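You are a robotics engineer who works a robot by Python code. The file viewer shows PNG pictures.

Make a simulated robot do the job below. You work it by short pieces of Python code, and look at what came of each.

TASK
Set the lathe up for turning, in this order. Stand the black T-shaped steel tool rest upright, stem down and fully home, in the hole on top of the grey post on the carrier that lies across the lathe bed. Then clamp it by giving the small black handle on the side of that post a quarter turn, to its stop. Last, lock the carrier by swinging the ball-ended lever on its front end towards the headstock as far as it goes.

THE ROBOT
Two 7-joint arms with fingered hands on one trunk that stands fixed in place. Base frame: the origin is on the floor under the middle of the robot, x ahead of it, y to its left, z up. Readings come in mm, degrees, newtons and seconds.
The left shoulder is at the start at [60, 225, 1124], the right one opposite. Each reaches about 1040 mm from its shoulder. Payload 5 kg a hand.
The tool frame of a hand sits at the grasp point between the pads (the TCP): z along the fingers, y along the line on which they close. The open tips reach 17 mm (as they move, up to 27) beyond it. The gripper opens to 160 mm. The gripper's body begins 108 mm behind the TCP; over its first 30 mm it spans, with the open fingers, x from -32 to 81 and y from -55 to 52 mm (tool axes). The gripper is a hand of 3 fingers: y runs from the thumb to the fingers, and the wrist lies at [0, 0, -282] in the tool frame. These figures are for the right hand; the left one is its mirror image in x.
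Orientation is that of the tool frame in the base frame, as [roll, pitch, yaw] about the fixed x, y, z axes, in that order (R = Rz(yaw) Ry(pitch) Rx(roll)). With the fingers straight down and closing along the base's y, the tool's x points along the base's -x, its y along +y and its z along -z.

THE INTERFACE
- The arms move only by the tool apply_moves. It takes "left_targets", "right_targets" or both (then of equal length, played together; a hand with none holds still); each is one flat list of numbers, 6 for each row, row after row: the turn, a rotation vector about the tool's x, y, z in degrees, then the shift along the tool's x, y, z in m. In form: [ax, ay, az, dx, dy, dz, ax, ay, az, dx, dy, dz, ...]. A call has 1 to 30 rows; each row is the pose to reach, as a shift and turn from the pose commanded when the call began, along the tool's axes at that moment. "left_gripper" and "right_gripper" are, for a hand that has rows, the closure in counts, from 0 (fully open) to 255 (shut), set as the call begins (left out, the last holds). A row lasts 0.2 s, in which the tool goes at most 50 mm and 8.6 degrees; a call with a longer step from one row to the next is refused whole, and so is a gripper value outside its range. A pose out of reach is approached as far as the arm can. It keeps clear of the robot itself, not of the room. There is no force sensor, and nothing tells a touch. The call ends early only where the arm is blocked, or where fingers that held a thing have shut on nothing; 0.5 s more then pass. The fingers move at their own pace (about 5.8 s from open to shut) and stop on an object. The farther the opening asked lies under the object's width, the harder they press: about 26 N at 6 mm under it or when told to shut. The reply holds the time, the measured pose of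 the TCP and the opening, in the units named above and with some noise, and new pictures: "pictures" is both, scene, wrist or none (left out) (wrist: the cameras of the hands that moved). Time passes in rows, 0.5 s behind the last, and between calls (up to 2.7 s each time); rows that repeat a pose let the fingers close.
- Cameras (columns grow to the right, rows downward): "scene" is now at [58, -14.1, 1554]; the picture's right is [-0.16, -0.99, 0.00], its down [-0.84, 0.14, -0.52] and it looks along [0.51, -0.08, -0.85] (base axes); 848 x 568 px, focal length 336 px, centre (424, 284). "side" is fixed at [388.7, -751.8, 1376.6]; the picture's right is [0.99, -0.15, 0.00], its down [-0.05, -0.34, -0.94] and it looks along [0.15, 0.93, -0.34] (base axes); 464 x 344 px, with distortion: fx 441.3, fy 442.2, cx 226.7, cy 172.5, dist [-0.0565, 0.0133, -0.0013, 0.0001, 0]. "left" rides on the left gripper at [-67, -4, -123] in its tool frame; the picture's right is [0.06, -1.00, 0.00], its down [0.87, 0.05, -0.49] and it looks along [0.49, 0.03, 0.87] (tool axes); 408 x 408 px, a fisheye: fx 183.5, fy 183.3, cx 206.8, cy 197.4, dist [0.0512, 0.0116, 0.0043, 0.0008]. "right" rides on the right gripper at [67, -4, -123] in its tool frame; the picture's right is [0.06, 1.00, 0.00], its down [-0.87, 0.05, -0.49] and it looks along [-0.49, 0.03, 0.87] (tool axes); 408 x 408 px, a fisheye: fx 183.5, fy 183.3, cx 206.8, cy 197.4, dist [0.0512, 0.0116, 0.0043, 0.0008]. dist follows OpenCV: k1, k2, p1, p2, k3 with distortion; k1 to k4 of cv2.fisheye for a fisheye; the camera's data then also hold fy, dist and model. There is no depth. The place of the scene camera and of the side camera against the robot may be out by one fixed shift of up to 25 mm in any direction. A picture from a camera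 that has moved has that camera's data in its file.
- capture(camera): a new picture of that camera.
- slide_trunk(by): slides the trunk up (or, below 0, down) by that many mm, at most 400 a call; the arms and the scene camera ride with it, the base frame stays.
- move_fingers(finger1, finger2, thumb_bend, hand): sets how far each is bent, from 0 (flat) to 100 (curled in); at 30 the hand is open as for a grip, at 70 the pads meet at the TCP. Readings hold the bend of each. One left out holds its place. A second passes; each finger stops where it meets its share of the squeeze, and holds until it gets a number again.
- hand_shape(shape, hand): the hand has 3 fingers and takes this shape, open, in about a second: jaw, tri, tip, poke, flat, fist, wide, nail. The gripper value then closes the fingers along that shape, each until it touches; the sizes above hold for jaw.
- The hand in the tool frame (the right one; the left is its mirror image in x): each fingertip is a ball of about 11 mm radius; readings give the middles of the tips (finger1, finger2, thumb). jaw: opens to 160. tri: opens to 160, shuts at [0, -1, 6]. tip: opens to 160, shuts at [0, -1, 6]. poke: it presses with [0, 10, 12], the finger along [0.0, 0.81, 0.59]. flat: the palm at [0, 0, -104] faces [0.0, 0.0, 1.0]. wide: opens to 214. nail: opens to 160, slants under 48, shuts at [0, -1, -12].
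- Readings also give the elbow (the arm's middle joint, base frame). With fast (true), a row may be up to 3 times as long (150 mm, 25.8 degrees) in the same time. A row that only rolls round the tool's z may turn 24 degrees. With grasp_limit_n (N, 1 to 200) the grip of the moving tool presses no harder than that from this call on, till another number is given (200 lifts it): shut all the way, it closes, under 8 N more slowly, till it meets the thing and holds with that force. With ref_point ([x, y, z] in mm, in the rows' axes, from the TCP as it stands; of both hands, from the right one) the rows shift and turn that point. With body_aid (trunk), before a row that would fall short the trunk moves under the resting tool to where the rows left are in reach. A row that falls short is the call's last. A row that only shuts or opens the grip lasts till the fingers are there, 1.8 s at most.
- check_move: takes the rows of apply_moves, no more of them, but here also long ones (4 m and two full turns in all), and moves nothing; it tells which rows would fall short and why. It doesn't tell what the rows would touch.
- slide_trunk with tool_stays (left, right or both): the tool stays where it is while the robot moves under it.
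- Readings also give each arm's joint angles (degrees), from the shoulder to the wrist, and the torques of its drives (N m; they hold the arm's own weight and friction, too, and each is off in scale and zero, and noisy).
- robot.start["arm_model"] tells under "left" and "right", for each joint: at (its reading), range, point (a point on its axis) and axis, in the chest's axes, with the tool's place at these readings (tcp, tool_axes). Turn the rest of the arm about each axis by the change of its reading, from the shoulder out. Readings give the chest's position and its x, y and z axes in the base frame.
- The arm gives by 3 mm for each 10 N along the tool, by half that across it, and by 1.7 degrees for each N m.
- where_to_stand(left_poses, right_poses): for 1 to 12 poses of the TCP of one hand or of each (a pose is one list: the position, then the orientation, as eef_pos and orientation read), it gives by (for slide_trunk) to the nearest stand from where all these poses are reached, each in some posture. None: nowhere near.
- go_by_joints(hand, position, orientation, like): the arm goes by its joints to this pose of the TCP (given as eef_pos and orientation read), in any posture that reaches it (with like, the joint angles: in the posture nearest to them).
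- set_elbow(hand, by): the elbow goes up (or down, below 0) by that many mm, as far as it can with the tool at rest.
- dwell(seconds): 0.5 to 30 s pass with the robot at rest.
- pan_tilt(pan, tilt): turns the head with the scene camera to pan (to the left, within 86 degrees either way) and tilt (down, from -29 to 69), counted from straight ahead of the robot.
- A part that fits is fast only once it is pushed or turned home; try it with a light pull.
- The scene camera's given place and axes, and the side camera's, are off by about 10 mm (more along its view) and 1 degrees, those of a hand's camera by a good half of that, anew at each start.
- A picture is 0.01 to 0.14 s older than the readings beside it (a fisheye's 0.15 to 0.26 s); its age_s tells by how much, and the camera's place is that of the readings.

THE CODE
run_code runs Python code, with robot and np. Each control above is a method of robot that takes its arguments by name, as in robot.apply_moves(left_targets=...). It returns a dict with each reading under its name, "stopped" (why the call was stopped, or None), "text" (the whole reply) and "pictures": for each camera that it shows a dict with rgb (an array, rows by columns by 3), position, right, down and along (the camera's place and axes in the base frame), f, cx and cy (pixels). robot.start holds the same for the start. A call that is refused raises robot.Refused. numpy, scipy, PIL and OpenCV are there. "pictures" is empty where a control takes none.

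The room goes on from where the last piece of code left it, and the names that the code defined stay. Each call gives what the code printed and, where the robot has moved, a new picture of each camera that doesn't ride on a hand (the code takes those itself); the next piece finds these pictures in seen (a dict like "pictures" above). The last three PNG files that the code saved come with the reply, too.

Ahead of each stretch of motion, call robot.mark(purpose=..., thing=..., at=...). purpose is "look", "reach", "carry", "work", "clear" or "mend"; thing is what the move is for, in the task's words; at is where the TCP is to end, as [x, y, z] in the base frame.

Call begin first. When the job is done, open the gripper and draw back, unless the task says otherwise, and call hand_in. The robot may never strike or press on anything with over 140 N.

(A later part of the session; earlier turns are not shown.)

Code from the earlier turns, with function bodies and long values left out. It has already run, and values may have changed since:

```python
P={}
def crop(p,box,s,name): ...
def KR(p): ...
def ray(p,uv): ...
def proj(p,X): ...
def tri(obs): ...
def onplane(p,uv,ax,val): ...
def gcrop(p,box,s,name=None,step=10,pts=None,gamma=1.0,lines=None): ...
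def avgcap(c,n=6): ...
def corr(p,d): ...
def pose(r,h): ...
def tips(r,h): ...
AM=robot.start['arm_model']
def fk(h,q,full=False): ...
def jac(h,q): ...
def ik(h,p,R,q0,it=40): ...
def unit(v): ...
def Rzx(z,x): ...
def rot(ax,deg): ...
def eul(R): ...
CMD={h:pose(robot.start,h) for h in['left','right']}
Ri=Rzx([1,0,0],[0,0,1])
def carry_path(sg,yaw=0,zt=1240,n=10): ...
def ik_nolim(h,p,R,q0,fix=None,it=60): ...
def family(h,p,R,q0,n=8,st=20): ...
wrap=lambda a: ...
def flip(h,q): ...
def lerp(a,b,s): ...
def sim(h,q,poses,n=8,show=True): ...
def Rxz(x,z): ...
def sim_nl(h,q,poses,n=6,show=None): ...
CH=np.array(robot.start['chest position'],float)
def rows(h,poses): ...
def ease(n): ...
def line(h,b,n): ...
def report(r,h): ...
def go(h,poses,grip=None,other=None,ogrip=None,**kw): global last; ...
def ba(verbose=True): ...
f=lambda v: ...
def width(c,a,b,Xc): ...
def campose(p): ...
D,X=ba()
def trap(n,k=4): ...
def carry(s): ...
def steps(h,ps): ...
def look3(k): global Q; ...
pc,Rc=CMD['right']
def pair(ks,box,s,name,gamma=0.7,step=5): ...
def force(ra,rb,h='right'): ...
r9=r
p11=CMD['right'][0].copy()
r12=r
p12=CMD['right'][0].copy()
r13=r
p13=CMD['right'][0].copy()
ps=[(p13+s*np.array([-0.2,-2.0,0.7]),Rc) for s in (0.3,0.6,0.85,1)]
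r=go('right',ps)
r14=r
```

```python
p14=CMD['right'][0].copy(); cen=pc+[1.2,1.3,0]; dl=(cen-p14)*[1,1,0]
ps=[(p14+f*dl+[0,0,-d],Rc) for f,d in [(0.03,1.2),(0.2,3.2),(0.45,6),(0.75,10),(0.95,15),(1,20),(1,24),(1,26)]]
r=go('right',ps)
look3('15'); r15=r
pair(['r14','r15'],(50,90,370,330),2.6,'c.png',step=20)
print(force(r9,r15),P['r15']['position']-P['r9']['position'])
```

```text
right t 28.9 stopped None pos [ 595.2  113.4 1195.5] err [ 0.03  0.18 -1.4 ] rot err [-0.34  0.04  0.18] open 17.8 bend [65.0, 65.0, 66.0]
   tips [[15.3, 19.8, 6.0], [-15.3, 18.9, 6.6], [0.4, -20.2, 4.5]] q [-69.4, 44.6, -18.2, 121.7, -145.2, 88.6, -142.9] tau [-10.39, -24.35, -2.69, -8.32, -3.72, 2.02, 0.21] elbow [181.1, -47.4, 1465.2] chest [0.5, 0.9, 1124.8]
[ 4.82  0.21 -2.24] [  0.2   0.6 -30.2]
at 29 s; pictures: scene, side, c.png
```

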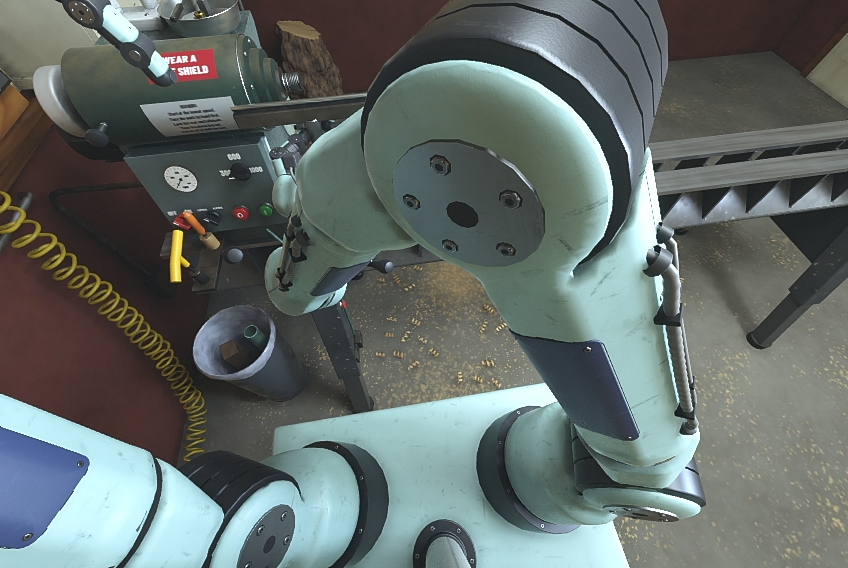

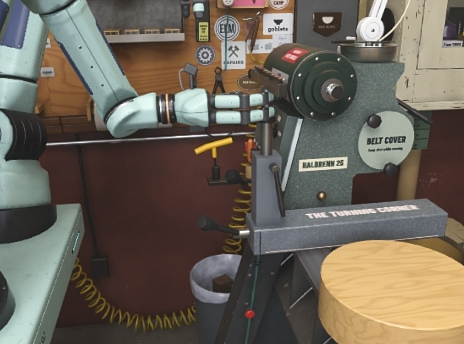

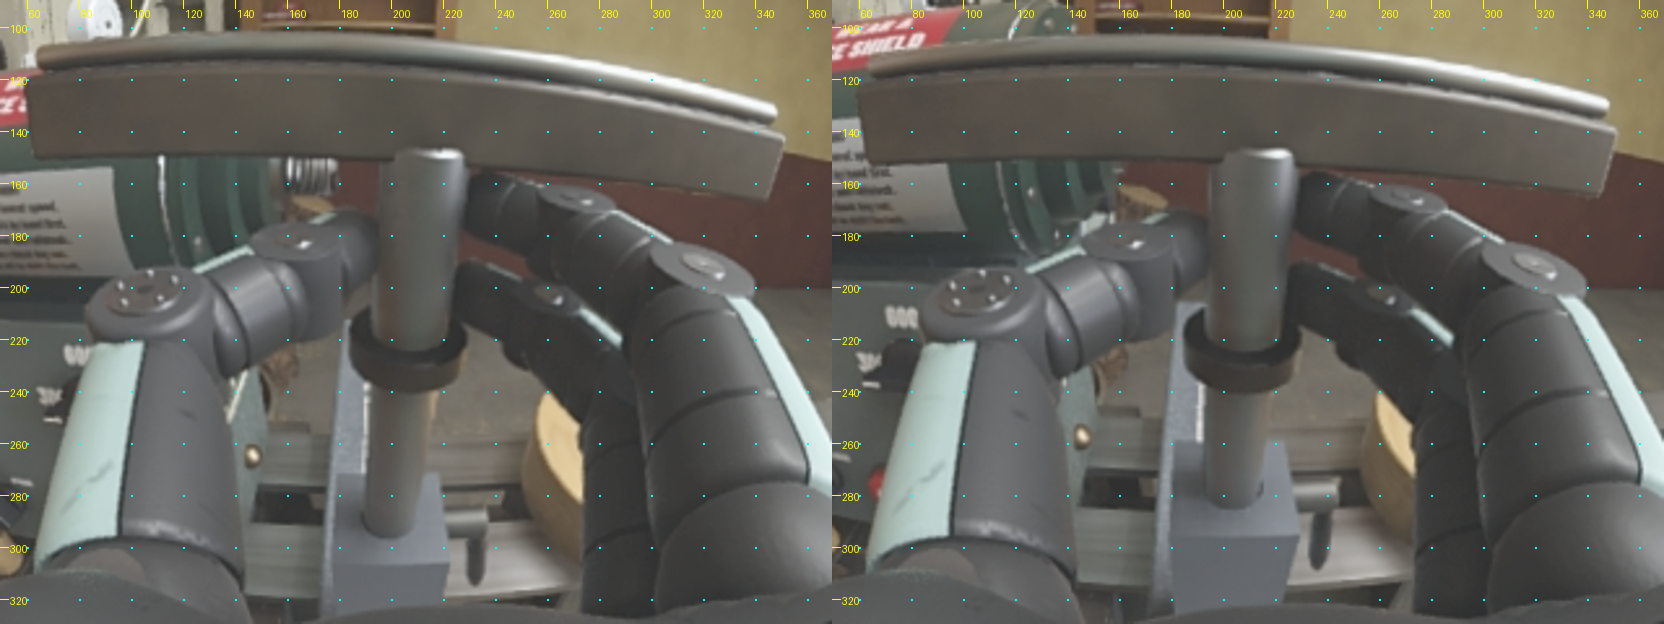

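```python
p15=CMD['right'][0].copy()
r=go('right',line('right',(np.array([p15[0]+0.3,p15[1]-0.6,1121.5]),Rc),12))
look3('16'); r16=r
gcrop(P['r16'],(50,90,370,340),4,'a.png',gamma=0.7)
gcrop(P['side16'],(220,90,310,230),8,'b.png',gamma=0.7)
print(force(r15,r16))
```

```text
right t 31.5 stopped None pos [ 594.4  111.6 1126.5] err [-1.07 -1.02  5.  ] rot err [-0.   -0.19  0.19] open 18.6 bend [65.0, 66.0, 65.0]
   tips [[15.3, 19.8, 6.0], [-15.3, 18.9, 6.6], [0.0, -21.7, 5.0]] q [-67.6, 53.8, -18.0, 122.4, -148.8, 93.4, -134.9] tau [-4.72, -17.85, -1.54, -2.21, -0.44, 0.33, 0.2] elbow [203.3, 2.6, 1429.1] chest [-0.3, 0.8, 1123.4]
[ 1.26  5.63 14.56]
at 32 s; pictures: scene, side, a.png, b.png
```

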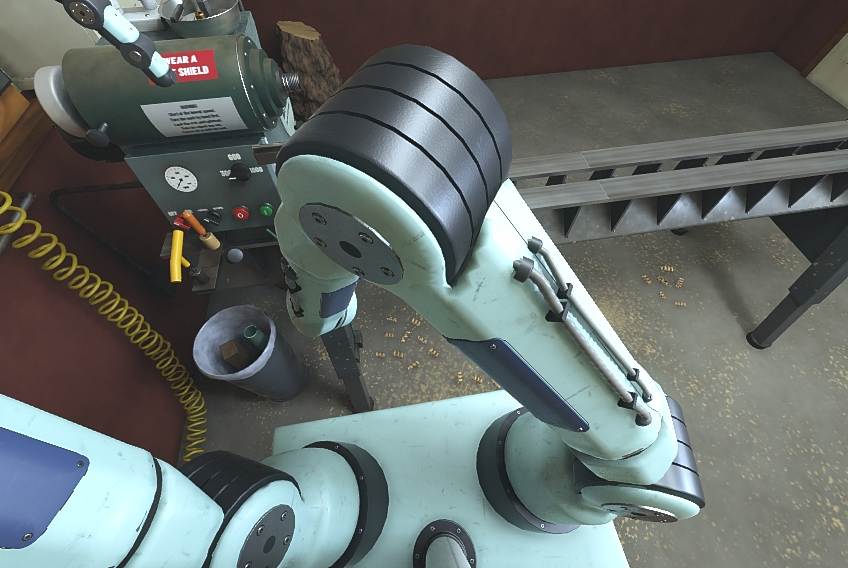

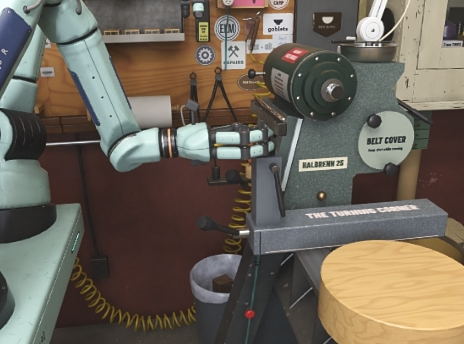

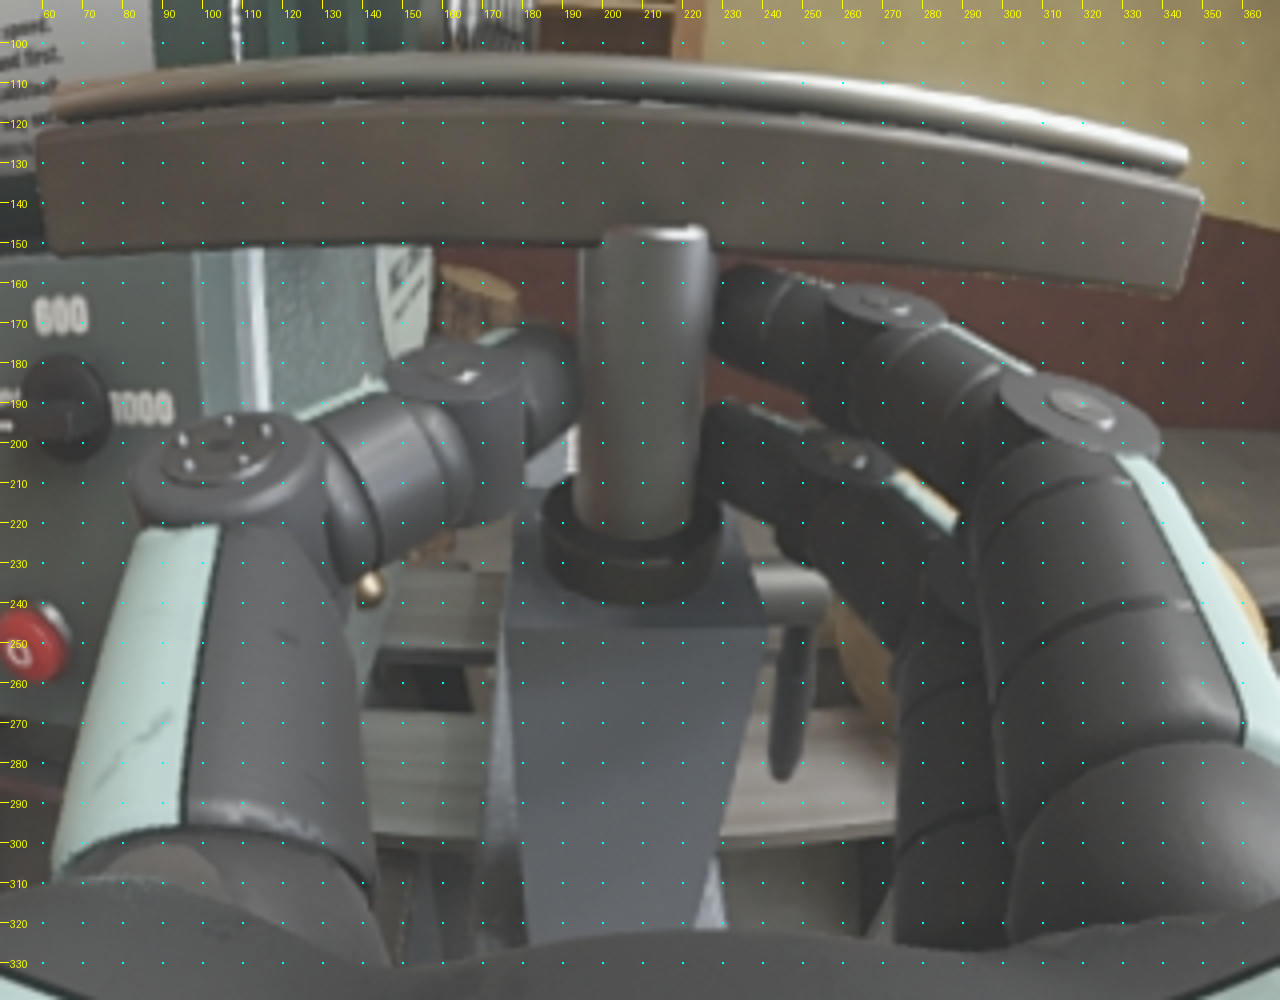

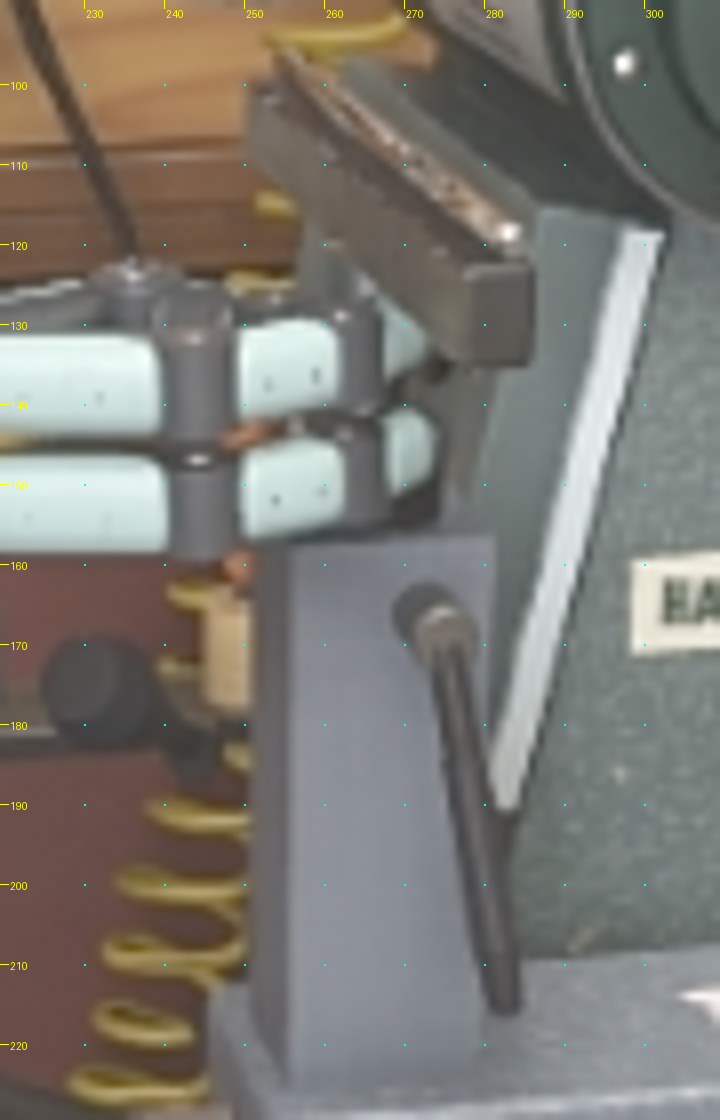

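```python
C={k:corr(P[k],D[c]) for k,c in [('r16','right'),('r5','right'),('r6','right'),('right','right'),('side','side'),('scene','scene'),('left','left'),('l5','left')]}
print('tip',tri([(C['r16'],(244.5,282)),(C['r6'],(234.2,314)),(C['side'],(282.8,215.7)),(C['scene'],(371,211)),(C['right'],(279.5,160.3))]))
print('hub end',tri([(C['r16'],(255.3,238.3)),(C['r6'],(239.3,294)),(C['side'],(275.2,169)),(C['scene'],(358.5,185))]))
print('hub base',tri([(C['r16'],(236,238.5)),(C['r6'],(223,294.3)),(C['side'],(272.7,166.3))]))
print('FR',tri([(C['r16'],(241.3,246.3)),(C['side'],(256,157.5))]),'FL',tri([(C['r16'],(175.5,246.7)),(C['side'],(251,150.3))]))
def line3(obs,z):
    A=[];b=[]
    for p,a,c in obs:
        o,d1=ray(p,a); n=unit(np.cross(d1,ray(p,c)[1])); A.append(n[:2]); b.append(n@o-n[2]*z)
    return np.r_[np.linalg.lstsq(np.array(A),np.array(b),rcond=None)[0],z]
ob=[(C['r16'],(249,247),(244.7,280)),(C['side'],(275.2,173),(282.5,214)),(C['r6'],(235.2,301),(234.2,313))]
for z in (1068,1000,970): print(line3(ob,z))
Q={'s':C['side']}; print('rod dia',width('s',(277.7,200),(283,200),np.array([617,55,1000])))
qnow=np.array(r16['right_joint angles'])
hub=np.array([604.5,68,1068.]); hd=unit(line3(ob,1068)-line3(ob,970))
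rg=np.array(AM['right']['range'])
def margin(q): return np.min(np.minimum(q-rg[:,0],rg[:,1]-q))
rng=np.random.default_rng(0)
def sols(p,R,n=40):
    out=[]
    for i in range(n):
        q0=np.r_[rng.uniform(-70,50),rng.uniform(20,80),rng.uniform(-40,70),115,rng.uniform(-160,160),rng.uniform(-140,140),rng.uniform(-170,170)]
        q,e=ik_nolim('right',p,R,q0,it=40); q[4:]=wrap(q[4:])
        if e<1e-3 and margin(q)>0: out.append(q)
    return out
for yaw,tilt,flipx in [(70,0,0),(70,15,0),(70,15,1)]:
    Rh=Rxz(hd,[np.cos(np.radians(yaw)),np.sin(np.radians(yaw)),0])@rot([0,1,0],-tilt)@rot([0,0,1],180*flipx)
    ss=sols(hub-70*hd,Rh,16); print(yaw,tilt,flipx)
    for q in sorted(ss,key=lambda q:(q[5]>0,q[0])): print('  ',q.round(0),fk('right',q,True)[2][3].round(0))
```

```text
tip (array([622.35,  51.01, 969.68]), [0.6, 0.9, 0.3, 1.0, 0.7])
hub end (array([ 604.34,   63.16, 1068.1 ]), [0.9, 1.9, 2.0, 1.8])
hub base (array([ 605.39,   83.17, 1066.87]), [0.7, 1.0, 1.1])
FR (array([ 572.05,   87.84, 1086.87]), [0.1, 0.1]) FL (array([ 572.36,  139.02, 1086.42]), [0.1, 0.1])
[ 605.8    67.05 1068.  ]
[ 617.07   55.95 1000.  ]
[622.04  51.06 970.  ]
rod dia 10.782491952741644
70 0 0
   [ -29.   58.  -38.  116.  -29. -108.  131.] [ 384. -148. 1351.]
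   [ -1.  49.  -4. 116. -53. -76. 108.] [ 389. -300. 1345.]
   [  49.   77.   63.  116. -113.   -7.   96.] [ 345. -509. 1099.]
   [  53.   86.   71.  116.  118.   -7. -140.] [ 332. -510. 1040.]
   [ -49.   85.  -70.  116.   69.  162. -133.] [ 352.   27. 1241.]
   [  20.   52.   22.  116.   84.   54. -113.] [ 383. -394. 1296.]
   [  26.   54.   30.  116.   84.   47. -112.] [ 379. -422. 1272.]
   [ 51.  81.  67. 116.  19.   3. -43.] [ 340. -511. 1074.]
   [ 51.  81.  67. 116.  14.   3. -38.] [ 340. -511. 1072.]
   [ 51.  82.  68. 116. -15.   3. -10.] [ 338. -511. 1065.]
   [ 51.  82.  68. 116. -16.   3.  -9.] [ 338. -511. 1065.]
   [ 51.  82.  68. 116. -23.   3.  -2.] [ 337. -511. 1062.]
   [ 52.  85.  71. 116. -63.   6.  35.] [ 333. -510. 1043.]
70 15 0
   [-15.  42. -14. 119. -55. -61. 111.] [ 347. -254. 1406.]
   [-12.  41. -10. 119. -57. -58. 109.] [ 348. -269. 1403.]
   [ 13.  43.  20. 119. -65. -37.  95.] [ 354. -367. 1360.]
   [ 37.  56.  53. 119. -55.  -9.  57.] [ 356. -467. 1251.]
   [ 41.  62.  60. 119.  17.  -5. -21.] [ 355. -486. 1209.]
   [ 42.  64.  61. 119.  34.  -6. -38.] [ 355. -489. 1201.]
   [ 49.  82.  78. 119.  82. -28. -85.] [ 348. -502. 1074.]
   [ -25.   44.  -26.  119.   91.   70. -101.] [ 343. -210. 1411.]
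   [   1.   41.    5.  119.   94.   47. -102.] [ 352. -320. 1386.]
   [   2.   41.    6.  119.   94.   46. -103.] [ 352. -324. 1384.]
   [  31.   51.   44.  119.  105.   17. -112.] [ 357. -441. 1291.]
   [  36.   56.   52.  119.  118.   10. -124.] [ 356. -464. 1256.]
   [  38.   58.   54.  119.  129.    7. -136.] [ 356. -472. 1242.]
   [  49.   83.   78.  119. -113.   30.   79.] [ 348. -501. 1067.]
70 15 1
   [ -58.   88.  -82.  119.   12. -141.    5.] [ 307.   72. 1241.]
   [ 16.  43.  24. 119. -66. -34. -87.] [ 355. -378. 1352.]
   [  36.   56.   52.  119.  -56.   -9. -121.] [ 356. -465. 1254.]
   [ 42.  63.  61. 119.  33.  -5. 143.] [ 355. -488. 1201.]
   [ 44.  66.  64. 119.  57.  -8. 118.] [ 354. -494. 1181.]
   [ 47.  74.  71. 119.  76. -18. 100.] [ 352. -503. 1127.]
   [-44.  57. -53. 119.  89.  95.  79.] [ 330.  -85. 1389.]
   [-41.  53. -47. 119.  89.  88.  79.] [ 334. -116. 1399.]
   [-36.  50. -42. 119.  90.  83.  79.] [ 337. -143. 1406.]
   [-14.  41. -12. 119.  92.  59.  78.] [ 347. -262. 1404.]
   [ 37.  56.  52. 119. 119.   9.  54.] [ 356. -466. 1253.]
   [ 40.  60.  57. 119. 156.   5.  17.] [ 356. -479. 1225.]
   [  43.   64.   62.  119. -141.    6.  -50.] [ 355. -490. 1195.]
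   [  44.   66.   64.  119. -127.    9.  -66.] [ 354. -494. 1180.]
   [  49.   79.   75.  119. -112.   24.  -96.] [ 350. -503. 1095.]
at 32 s; pictures: none, as the robot has not moved
```

```python
def sbox(X_,lo,hi):
    c=(np.array(lo)+hi)/2;h=(np.array(hi)-lo)/2;q=np.abs(X_-c)-h; return np.linalg.norm(np.maximum(q,0),axis=1)+np.minimum(q.max(1),0)
def scap(X_,a,b,r):
    a=np.array(a,float);d=np.array(b,float)-a;t=np.clip((X_-a)@d/max(d@d,1e-9),0,1); return np.linalg.norm(X_-a-t[:,None]*d,axis=1)-r
def scyl(X_,c,r,z0,z1):
    a=np.linalg.norm(X_[:,:2]-c,axis=1)-r;b=np.maximum(z0-X_[:,2],X_[:,2]-z1); return np.hypot(np.maximum(a,0),np.maximum(b,0))+np.minimum(np.maximum(a,b),0)
ENV={'post':lambda X_:sbox(X_,[572,87,929],[624,140,1087]),'neck':lambda X_:scap(X_,[598,113,1087],[598,113,1155],12.5),
'bar':lambda X_:sbox(X_,[588,0,1155],[608,227,1186]),'carrier':lambda X_:sbox(X_,[565,73,874],[1021,162,929]),
'handle':lambda X_:scap(X_,[605.5,67,1068],[622,51,970],5.5),'hub':lambda X_:scap(X_,[605,87,1067],[605,68,1067],9),
'lever':lambda X_:np.minimum(scap(X_,[538,118,902],[459,33.5,976],7),scap(X_,[465,40,970],[459,33.5,976],15)),
'blank':lambda X_:scyl(X_,[761,-170],130,874,952),'bed':lambda X_:sbox(X_,[660,-1000,750],[860,240,874]),
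'head':lambda X_:sbox(X_,[625,225,874],[950,560,1300]),'spindle':lambda X_:scap(X_,[760,150,1198],[760,230,1198],20),
'knob':lambda X_:scap(X_,[565,370,938],[600,400,915],18),'yT':lambda X_:scap(X_,[475,440,990],[570,440,1010],12)}
def handsph(w,h='right'):
    S_=[]
    for x,sg in((15,1),(-15,1),(0,-1)):
        ch=np.array([[x,sg*(w/2+11),6,11],[x,sg*(w/2+26-w*0.06),-10,13],[x,sg*(w*0.3+43),-50,15],[x,sg*30,-105,16]])
        S_+=list(ch)+list((ch[1:]+ch[:-1])/2)
    S_+=[[0,0,-140,48],[0,0,-200,35],[0,0,-240,38],[0,0,-282,52],[75,-4,-135,24]]
    S_=np.array(S_,float)
    if h=='left': S_[:,0]*=-1
    return S_
def clear(p,R,w,skip=(),h='right',n=3):
    S_=handsph(w,h); X_=p+S_[:,:3]@R.T
    d={k:int((f(X_)-S_[:,3]).min()) for k,f in ENV.items() if k not in skip}
    return sorted(d.items(),key=lambda t:t[1])[:n]
hub=np.array([605.5,67,1067.5])
pb=CMD['right'][0]+[-55,-5,4]
qb,_=ik('right',pb,Rc,qnow); print(qb.round(0))
for yaw,tilt,q1 in [(72,0,-10),(72,8,5)]:
    Rh=Rxz(-hd,[np.cos(np.radians(yaw)),np.sin(np.radians(yaw)),0])@rot([0,1,0],tilt); ph=hub-76*hd
    qe,e=ik('right',ph-70*Rh[:,2],Rh,[q1,45,q1+5,119,-57,-65,-70]); print(yaw,tilt,Rh[:,2],qe.round(0),e)
    for s in np.linspace(0,1,11):
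        p,R,pts,_=fk('right',qb+(qe-qb)*s,True); print(round(s,1),p.round(0),R[:,2],'wrist',pts[5].round(0),clear(p,R,55))
    seq=[(hub+rot([0,1,0],a)@(ph-hub),rot([0,1,0],a)@Rh) for a in (0,30,60,95)]
    sim('right',qe,seq)
    for p,R in seq: print(clear(p,R,10,skip=['handle']))
```

```text
[ -72.   52.  -16.  128. -145.   98. -135.]
72 0 [ 0.33  0.94 -0.1 ] [  5.  45.  -7. 118. -62. -80. -68.] 3.0777693976835125e-05
0.0 [ 540.  108. 1125.] [ 1.   -0.05  0.04] wrist [ 259.  123. 1115.] [('post', 29), ('neck', 35), ('bar', 35)]
0.1 [ 572.   70. 1044.] [ 0.96 -0.11 -0.24] wrist [ 301.  102. 1112.] [('post', -21), ('hub', 18), ('neck', 22)]
0.2 [579.  36. 964.] [ 0.85 -0.14 -0.51] wrist [ 340.   77. 1107.] [('post', -12), ('lever', 0), ('handle', 20)]
0.3 [565.  14. 894.] [ 0.67 -0.12 -0.73] wrist [ 377.   46. 1101.] [('lever', -38), ('carrier', -8), ('post', 7)]
0.4 [540.   8. 844.] [ 0.46 -0.01 -0.89] wrist [ 410.   11. 1093.] [('lever', -32), ('carrier', 8), ('post', 30)]
0.5 [517.  18. 818.] [ 0.28  0.17 -0.95] wrist [ 439.  -29. 1085.] [('lever', -12), ('carrier', 17), ('post', 50)]
0.6 [505.  37. 818.] [ 0.15  0.39 -0.91] wrist [ 464.  -73. 1075.] [('lever', 1), ('carrier', 17), ('post', 51)]
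0.7 [510.  53. 843.] [ 0.1   0.61 -0.78] wrist [ 483. -120. 1064.] [('carrier', 4), ('lever', 16), ('post', 42)]
0.8 [532.  55. 886.] [ 0.13  0.8  -0.59] wrist [ 496. -170. 1052.] [('carrier', 0), ('lever', 27), ('post', 30)]
0.9 [564.  34. 941.] [ 0.22  0.91 -0.35] wrist [ 503. -222. 1040.] [('lever', 15), ('handle', 16), ('carrier', 32)]
1.0 [ 595.  -11. 1000.] [ 0.33  0.94 -0.1 ] wrist [ 503. -276. 1028.] [('blank', 41), ('handle', 58), ('lever', 66)]
0 [618.  55. 993.] [ -0.  50.  -4. 114. -57. -75. -70.] 0.0 elbow [ 393. -303. 1338.]
1 [579.  55. 997.] [ -3.  44.  -4. 118. -68. -65. -38.] 0.0 elbow [ 364. -305. 1376.]
2 [ 548.   55. 1020.] [ -5.  39.  -4. 116. -84. -64.   5.] 0.0 elbow [ 341. -304. 1402.]
3 [ 531.   55. 1062.] [ -5.  38.  -4. 108. -96. -75.  58.] 0.0 elbow [ 337. -303. 1406.]
[('post', 8), ('carrier', 35), ('blank', 37)]
[('post', 8), ('lever', 40), ('hub', 42)]
[('post', 18), ('hub', 42), ('lever', 55)]
[('post', 24), ('bar', 33), ('hub', 42)]
72 8 [ 0.35  0.91 -0.23] [  8.  39.   1. 121. -69. -63. -70.] 4.2873809420524893e-07
0.0 [ 540.  108. 1125.] [ 1.   -0.05  0.04] wrist [ 259.  123. 1115.] [('post', 29), ('neck', 35), ('bar', 35)]
0.1 [ 571.   70. 1052.] [ 0.97 -0.11 -0.23] wrist [ 298.  102. 1115.] [('post', -20), ('hub', 14), ('neck', 15)]
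0.2 [579.  36. 979.] [ 0.87 -0.14 -0.48] wrist [ 335.   77. 1114.] [('post', -12), ('lever', 9), ('handle', 16)]
0.3 [570.  13. 916.] [ 0.71 -0.12 -0.69] wrist [ 370.   47. 1112.] [('lever', -23), ('carrier', 0), ('post', 6)]
0.4 [550.   4. 869.] [ 0.53 -0.03 -0.85] wrist [ 402.   13. 1109.] [('lever', -30), ('carrier', 6), ('post', 22)]
0.5 [530.   9. 844.] [ 0.35  0.12 -0.93] wrist [ 430.  -26. 1105.] [('lever', -16), ('carrier', 18), ('post', 37)]
0.6 [518.  23. 841.] [ 0.23  0.32 -0.92] wrist [ 454.  -68. 1100.] [('lever', 0), ('carrier', 18), ('post', 43)]
0.7 [520.  36. 860.] [ 0.17  0.53 -0.83] wrist [ 473. -114. 1094.] [('carrier', 14), ('lever', 18), ('post', 43)]
0.8 [536.  40. 899.] [ 0.18  0.72 -0.67] wrist [ 487. -162. 1088.] [('carrier', 15), ('lever', 23), ('post', 34)]
0.9 [564.  27. 951.] [ 0.25  0.85 -0.47] wrist [ 494. -213. 1082.] [('lever', 15), ('handle', 17), ('carrier', 41)]
1.0 [ 594.   -9. 1010.] [ 0.35  0.91 -0.23] wrist [ 496. -265. 1076.] [('blank', 50), ('handle', 55), ('post', 64)]
0 [618.  55. 993.] [  3.  45.   3. 116. -63. -59. -74.] 0.0 elbow [ 373. -323. 1359.]
1 [579.  55. 997.] [  0.  41.   2. 116. -83. -52. -31.] 0.0 elbow [ 350. -320. 1387.]
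2 [ 548.   55. 1020.] [  -3.   39.   -0.  110. -100.  -62.   18.] 0.0 elbow [ 342. -309. 1400.]
3 [ 531.   55. 1062.] [  -3.   42.    1.  100. -103.  -82.   68.] 0.0 elbow [ 356. -305. 1385.]
[('post', 6), ('carrier', 36), ('blank', 40)]
[('post', 6), ('hub', 43), ('lever', 46)]
[('post', 18), ('hub', 43), ('lever', 55)]
[('post', 24), ('bar', 26), ('hub', 43)]
at 32 s; pictures: none, as the robot has not moved
```

```python
import time
# fast FK/Jacobian
def _rod(a,t):
    K=np.array([[0,-a[2],a[1]],[a[2],0,-a[0]],[-a[1],a[0],0]]); return np.eye(3)+np.sin(t)*K+(1-np.cos(t))*K@K
PRE={h:([unit(a) for a in AM[h]['axis']],[np.array(p) for p in AM[h]['point']],np.array(AM[h]['at']),np.array(AM[h]['tcp']),np.array(AM[h]['tool_axes']).T) for h in AM}
def fkj(h,q):
    A,Pt,at,tcp,TA=PRE[h]; R=np.eye(3);t=np.zeros(3);pts=np.empty((7,3));axs=np.empty((7,3)); th=np.radians(q-at)
    for i in range(7):
        pts[i]=R@Pt[i]+t;axs[i]=R@A[i];Ri=_rod(A[i],th[i]);t=R@(Pt[i]-Ri@Pt[i])+t;R=R@Ri
    tp=R@tcp+t; return tp+CH,R@TA,np.vstack([np.cross(axs,(tp-pts)/1000).T,axs.T])
def track(h,q,ps):
    q=np.array(q,float); out=[q]
    for p,R in ps:
        for it in range(8):
            tp,TR,J=fkj(h,q); M=R@TR.T; e=np.r_[(p-tp)/1000,0.5*np.array([M[2,1]-M[1,2],M[0,2]-M[2,0],M[1,0]-M[0,1]])]
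            if np.linalg.norm(e)<1e-3: break
            q=q+np.degrees(J.T@np.linalg.solve(J@J.T+1e-4*np.eye(6),e))
        out.append(q)
    return np.array(out)
def ytr(R):
    z=R[:,2]; y=np.degrees(np.arctan2(z[1],z[0])); t=np.degrees(np.arcsin(-z[2])); M=(rot([0,0,1],y)@rot([0,1,0],t)@Ri).T@R
    return np.array([y,t,np.degrees(np.arctan2(M[1,0],M[0,0]))])
def Rytr(y,t,r_): return _rod([0,0,1],np.radians(y))@_rod([0,1,0],np.radians(t))@Ri@_rod([0,0,1],np.radians(r_))
Rh=Rxz(-hd,[np.cos(np.radians(74)),np.sin(np.radians(74)),0])@rot([0,1,0],4); ph=hub-76*hd-4*Rh[:,2]
ppre=ph-55*Rh[:,2]
pb=CMD['right'][0]+[-52,-3,5]; qb=track('right',qnow,[lerp(CMD['right'],(pb,Rc),s) for s in (0.3,0.6,1)])[-1]
a0=ytr(Rc); a1=ytr(Rh); a1[2]%=360; print(a0,a1,qb)
def bez(c,s): return (1-s)**3*c[0]+3*s*(1-s)**2*c[1]+3*s*s*(1-s)*c[2]+s**3*c[3]
def mk(v,n=30):
    cp=[pb,pb+(ppre-pb)/3+v[0:3],pb+2*(ppre-pb)/3+v[3:6],ppre]; ca=[a0,a0+(a1-a0)/3+v[6:9],a0+2*(a1-a0)/3+v[9:12],a1]
    return [(bez(cp,s),Rytr(*bez(ca,s))) for s in trap(n,3)]
def cost(v,show=False):
    ps=mk(v); qs=track('right',qb,ps); dq=np.abs(np.diff(qs,axis=0))
    mg=min(margin(q) for q in qs[2:]); cl=min(clear(p,R,50,n=1)[0][1] for p,R in ps[1::2])
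    st=max(np.degrees(np.arccos(np.clip((np.trace(ps[i][1].T@ps[i+1][1])-1)/2,-1,1))) for i in range(len(ps)-1))
    L=sum(np.linalg.norm(ps[i+1][0]-ps[i][0]) for i in range(len(ps)-1))
    c=np.linalg.norm(dq,axis=1).sum()+0.3*L+8*max(0,22-mg)+10*max(0,28-cl)+100*max(0,st-8.3)+10*max(0,dq.max()-11)+2*max(0,qs[-1][5]+45)
    if show: print('cost',round(c),'margin',round(mg),'clear',cl,'step',round(st,1),'len',round(L),'dqmax',dq.max().round(1),qs[-1].round(0))
    return c
t0=time.time(); mu=np.array([-40,-40,20,-40,-60,30, 0,40,0,0,40,0.]); sg=np.array([40]*6+[25,25,15]*2,float)
best=(1e9,None)
while time.time()-t0<40:
    V=mu+sg*rng.standard_normal((40,12)); cs=np.array([cost(v) for v in V]); o=np.argsort(cs)[:8]
    if cs[o[0]]<best[0]: best=(cs[o[0]],V[o[0]])
    mu=V[o].mean(0); sg=0.6*sg+0.4*V[o].std(0)
print(best); cost(best[1],True)
ps=mk(best[1]); qs=track('right',qb,ps)
for i in range(2,30,3): print(ps[i][0].round(0),ytr(ps[i][1]).round(0),qs[i+1].round(0),clear(*ps[i],50))
```

```text
[-3.09 -2.11  0.1 ] [ 71.93  10.01 168.27] [ -72.29   52.2   -16.    127.8  -145.27   97.45 -135.2 ]
(np.float64(360.1678159759853), array([-63.56,  54.09,  54.9 , -83.8 , -46.85,  20.25,  -9.91,  58.21, -28.6 ,  31.3 ,  48.86,  -6.09]))
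cost 360 margin 14 clear 28 step 8.1 len 224 dqmax 7.1 [ 17.  44.  12. 117. -76. -60. -70.]
[ 535.  111. 1128.] [ 1. 10.  7.] [ -66.   41.   -8.  130. -140.   85. -134.] [('post', 30), ('bar', 37), ('neck', 43)]
[ 524.  106. 1126.] [ 9. 25. 19.] [ -56.   28.    0.  132. -130.   64. -130.] [('post', 40), ('bar', 48), ('neck', 51)]
[ 517.   94. 1119.] [19. 35. 35.] [ -46.   20.    4.  133. -121.   43. -126.] [('post', 44), ('neck', 52), ('bar', 57)]
[ 514.   77. 1108.] [31. 42. 52.] [ -37.   16.    5.  133. -111.   24. -122.] [('post', 50), ('neck', 51), ('bar', 60)]
[ 516.   57. 1093.] [42. 44. 71.] [ -29.   14.    3.  132. -103.    8. -117.] [('post', 39), ('neck', 50), ('bar', 54)]
[ 523.   38. 1076.] [53. 43. 92.] [ -16.   15.    7.  132.  -98.   -6. -112.] [('post', 31), ('bar', 44), ('hub', 51)]
[ 536.   20. 1057.] [ 62.  38. 113.] [  -7.   19.    6.  130.  -91.  -22. -104.] [('bar', 28), ('hub', 36), ('handle', 39)]
[ 554.    7. 1037.] [ 69.  30. 134.] [  2.  26.   6. 126. -86. -37. -93.] [('handle', 38), ('hub', 38), ('lever', 43)]
[ 579.   -0. 1017.] [ 72.  19. 155.] [ 11.  36.   9. 121. -81. -52. -79.] [('handle', 43), ('blank', 55), ('lever', 56)]
[ 600.   -0. 1004.] [ 72.  10. 168.] [ 17.  44.  12. 117. -76. -60. -70.] [('blank', 35), ('handle', 46), ('post', 57)]
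at 32 s; pictures: none, as the robot has not moved
```

```python
vbest=best[1]
turn=lambda a,p=None,R=None:(hub+rot([0,1,0],a)@((ph if p is None else p)-hub),rot([0,1,0],a)@(Rh if R is None else R))
full=[(pb,Rc)]+ps[1::2]+[(ph,Rh)]+[turn(a) for a in (20,40,60,80,100)]
print(robot.check_move(right_targets=rows('right',full))['text'])
```

```text
every row is in reach
right fingertips at the last pose, as now bent (base frame): [[515.0, 58.0, 1086.0], [544.0, 66.0, 1084.0], [531.0, 50.0, 1047.0]]
at 32 s; pictures: scene, side
```

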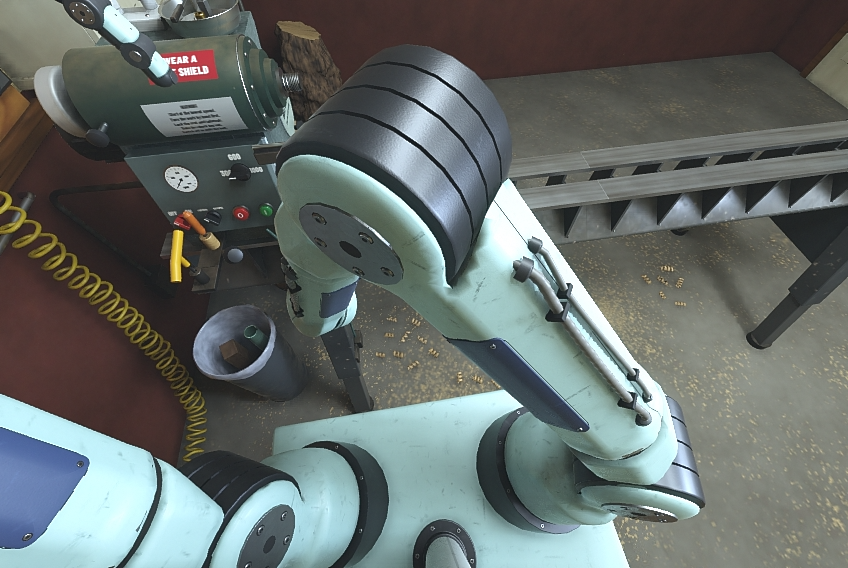

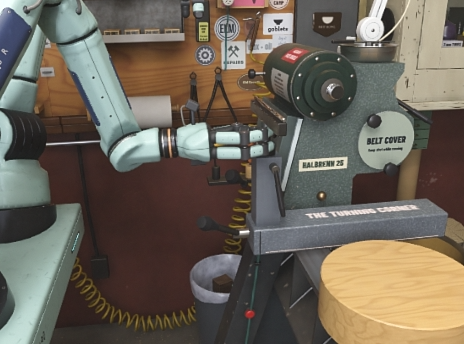

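```python
robot.mark(purpose='clear',thing='black T-shaped steel tool rest',at=[float(v) for v in pb])
p16=CMD['right'][0].copy(); a=p16+[0,0,2]
ps0=[(p16+[0,0,0.7],Rc),(p16+[0,0,1.4],Rc),(a,Rc)]+[(a+s*(pb-a),Rc) for s in ease(7)]
r=go('right',ps0,grip=178)
look3('17'); r17=r
gcrop(P['r17'],(70,70,350,320),4,'a.png',gamma=0.7)
gcrop(P['side17'],(220,90,310,230),8,'b.png',gamma=0.7)
qb=np.array(r['right_joint angles']); cost(vbest,True)
print(robot.check_move(right_targets=rows('right',ps))['text'])
```

```text
right t 35.6 stopped None pos [ 544.1  109.2 1125.1] err [ 0.63 -0.42 -1.4 ] rot err [ 0.02  0.11 -0.01] open 47.9 bend [58.0, 58.0, 58.0]
   tips [[14.3, 34.8, 6.9], [-15.0, 34.8, 6.5], [-0.5, -36.3, 5.0]] q [-72.3, 52.2, -15.9, 128.1, -145.5, 97.7, -135.0] tau [-5.33, -18.59, -2.71, -3.25, -0.87, 0.78, 0.0] elbow [174.1, 1.9, 1437.2] chest [0.7, -1.4, 1122.3]
cost 360 margin 14 clear 28 step 8.1 len 224 dqmax 7.1 [ 17.  44.  12. 117. -76. -60. -70.]
every row is in reach
right fingertips at the last pose, as now bent (base frame): [[571.0, 11.0, 980.0], [567.0, 19.0, 1009.0], [636.0, -6.0, 1009.0]]
at 36 s; pictures: scene, side, a.png, b.png
```

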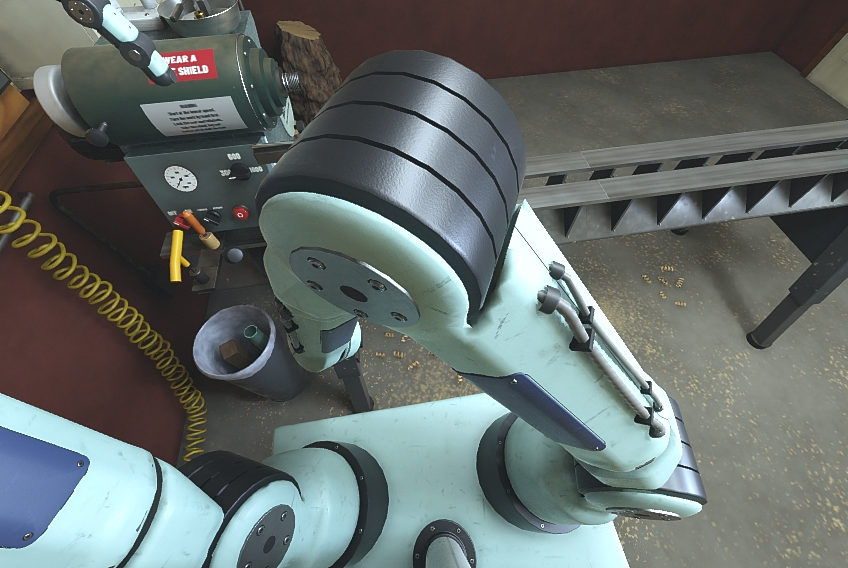

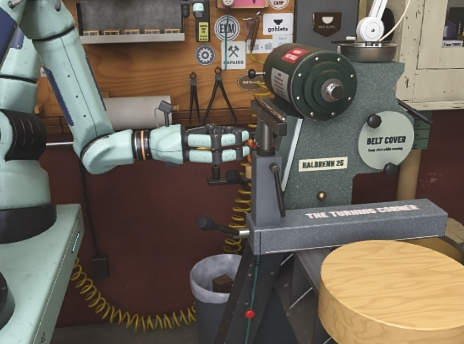

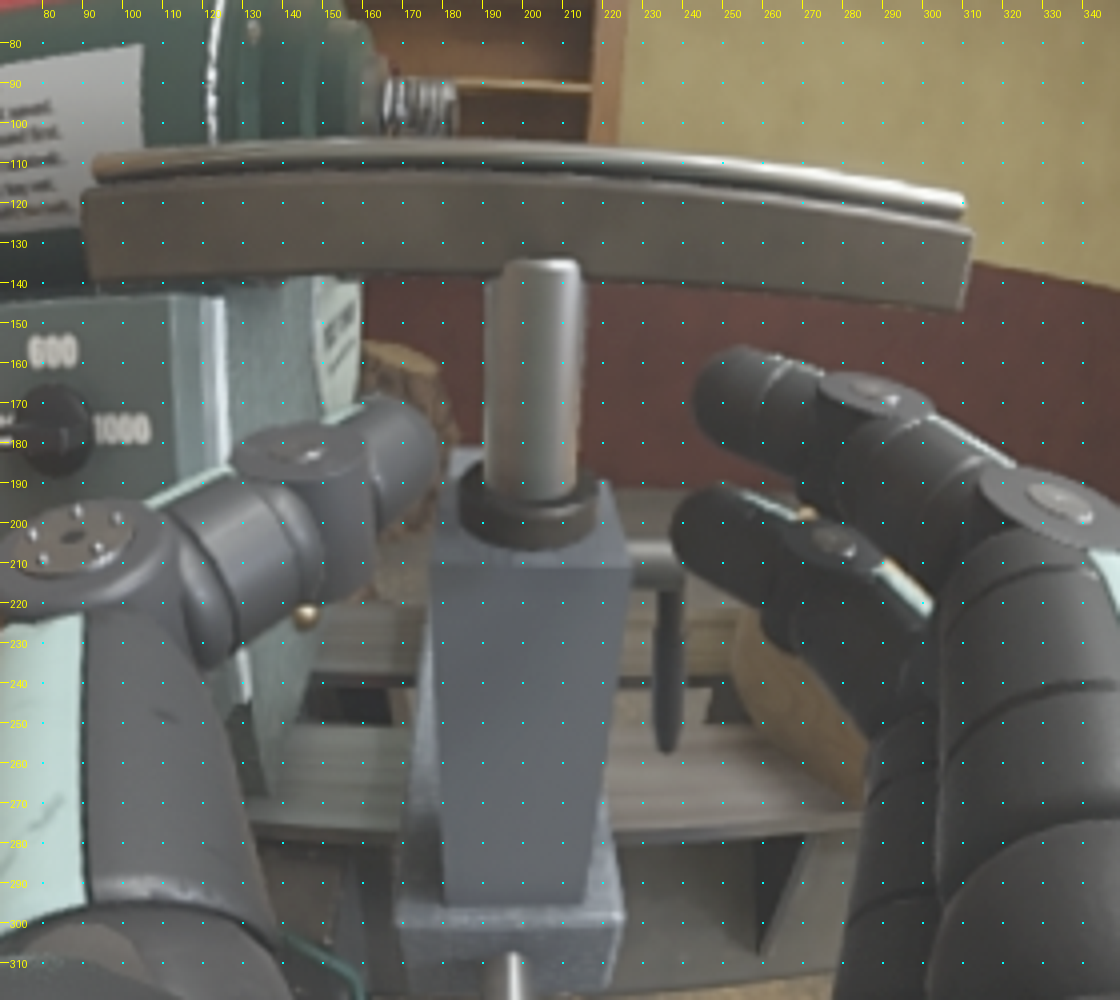

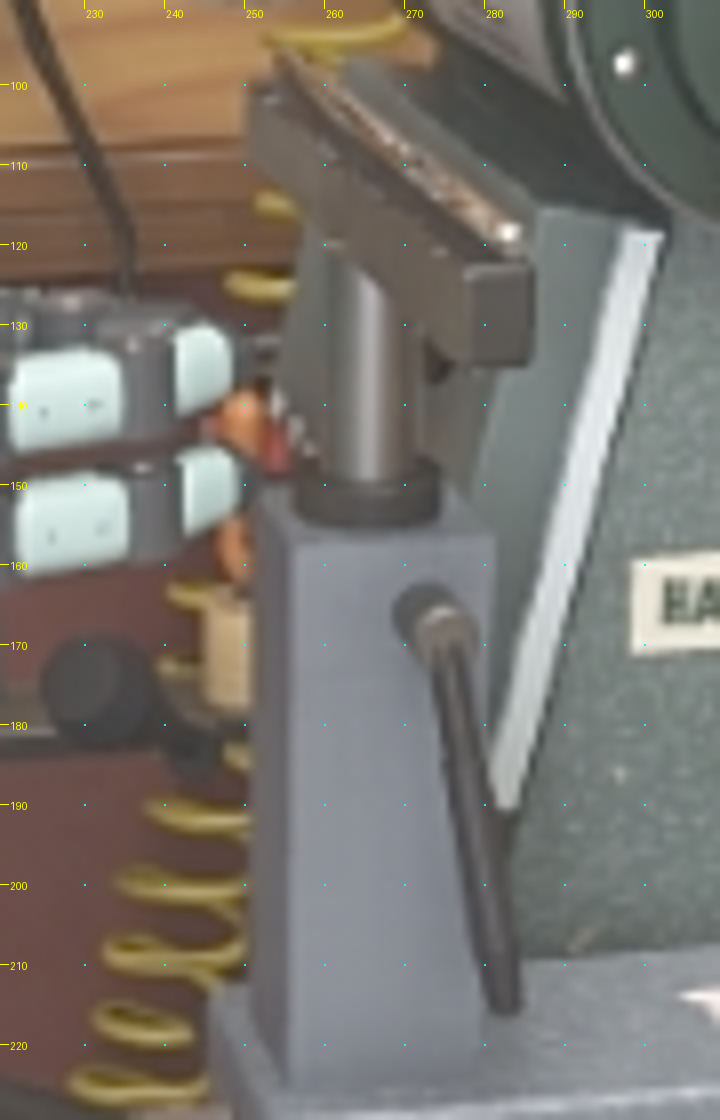

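```python
Cr=corr(P['r17'],D['right'])
e1=onplane(Cr,(202,211),2,1086.4); e2=onplane(Cr,(202,206.6),2,1086.4); print('collar edge behind post edge (7 if seated):',e2-e1)
robot.mark(purpose='reach',thing='small black handle on the side of the post',at=[float(v) for v in ph])
r=go('right',ps,grip=195)
look3('18'); r18=r
hl=np.array([hub,hub-100*hd])
gcrop(Q['r'],(70,70,350,320),4,'a.png',gamma=0.7,lines=[hl],pts=tips(r,'right'))
gcrop(Q['s'],(180,90,380,300),5,'b.png',gamma=0.7,lines=[hl],pts=tips(r,'right'))
gcrop(Q['l'],(240,20,400,160),7,'c.png',gamma=0.7,lines=[hl])
```

```text
collar edge behind post edge (7 if seated): [ 8.62 -0.37  0.  ]
right t 42.0 stopped None pos [ 600.7   -0.3 1002.9] err [ 0.95  0.02 -0.83] rot err [-0.01 -0.03  0.14] open 36.8 bend [61.0, 61.0, 61.0]
   tips [[15.1, 28.9, 6.9], [-15.0, 28.5, 6.3], [0.2, -30.6, 4.5]] q [18.5, 44.1, 13.3, 117.1, -77.4, -58.7, -70.3] tau [-9.86, -20.96, 5.67, -2.14, 0.35, -0.94, 0.04] elbow [353.2, -399.6, 1341.2] chest [0.4, -1.5, 1122.4]
at 42 s; pictures: scene, side, a.png, b.png, c.png
```

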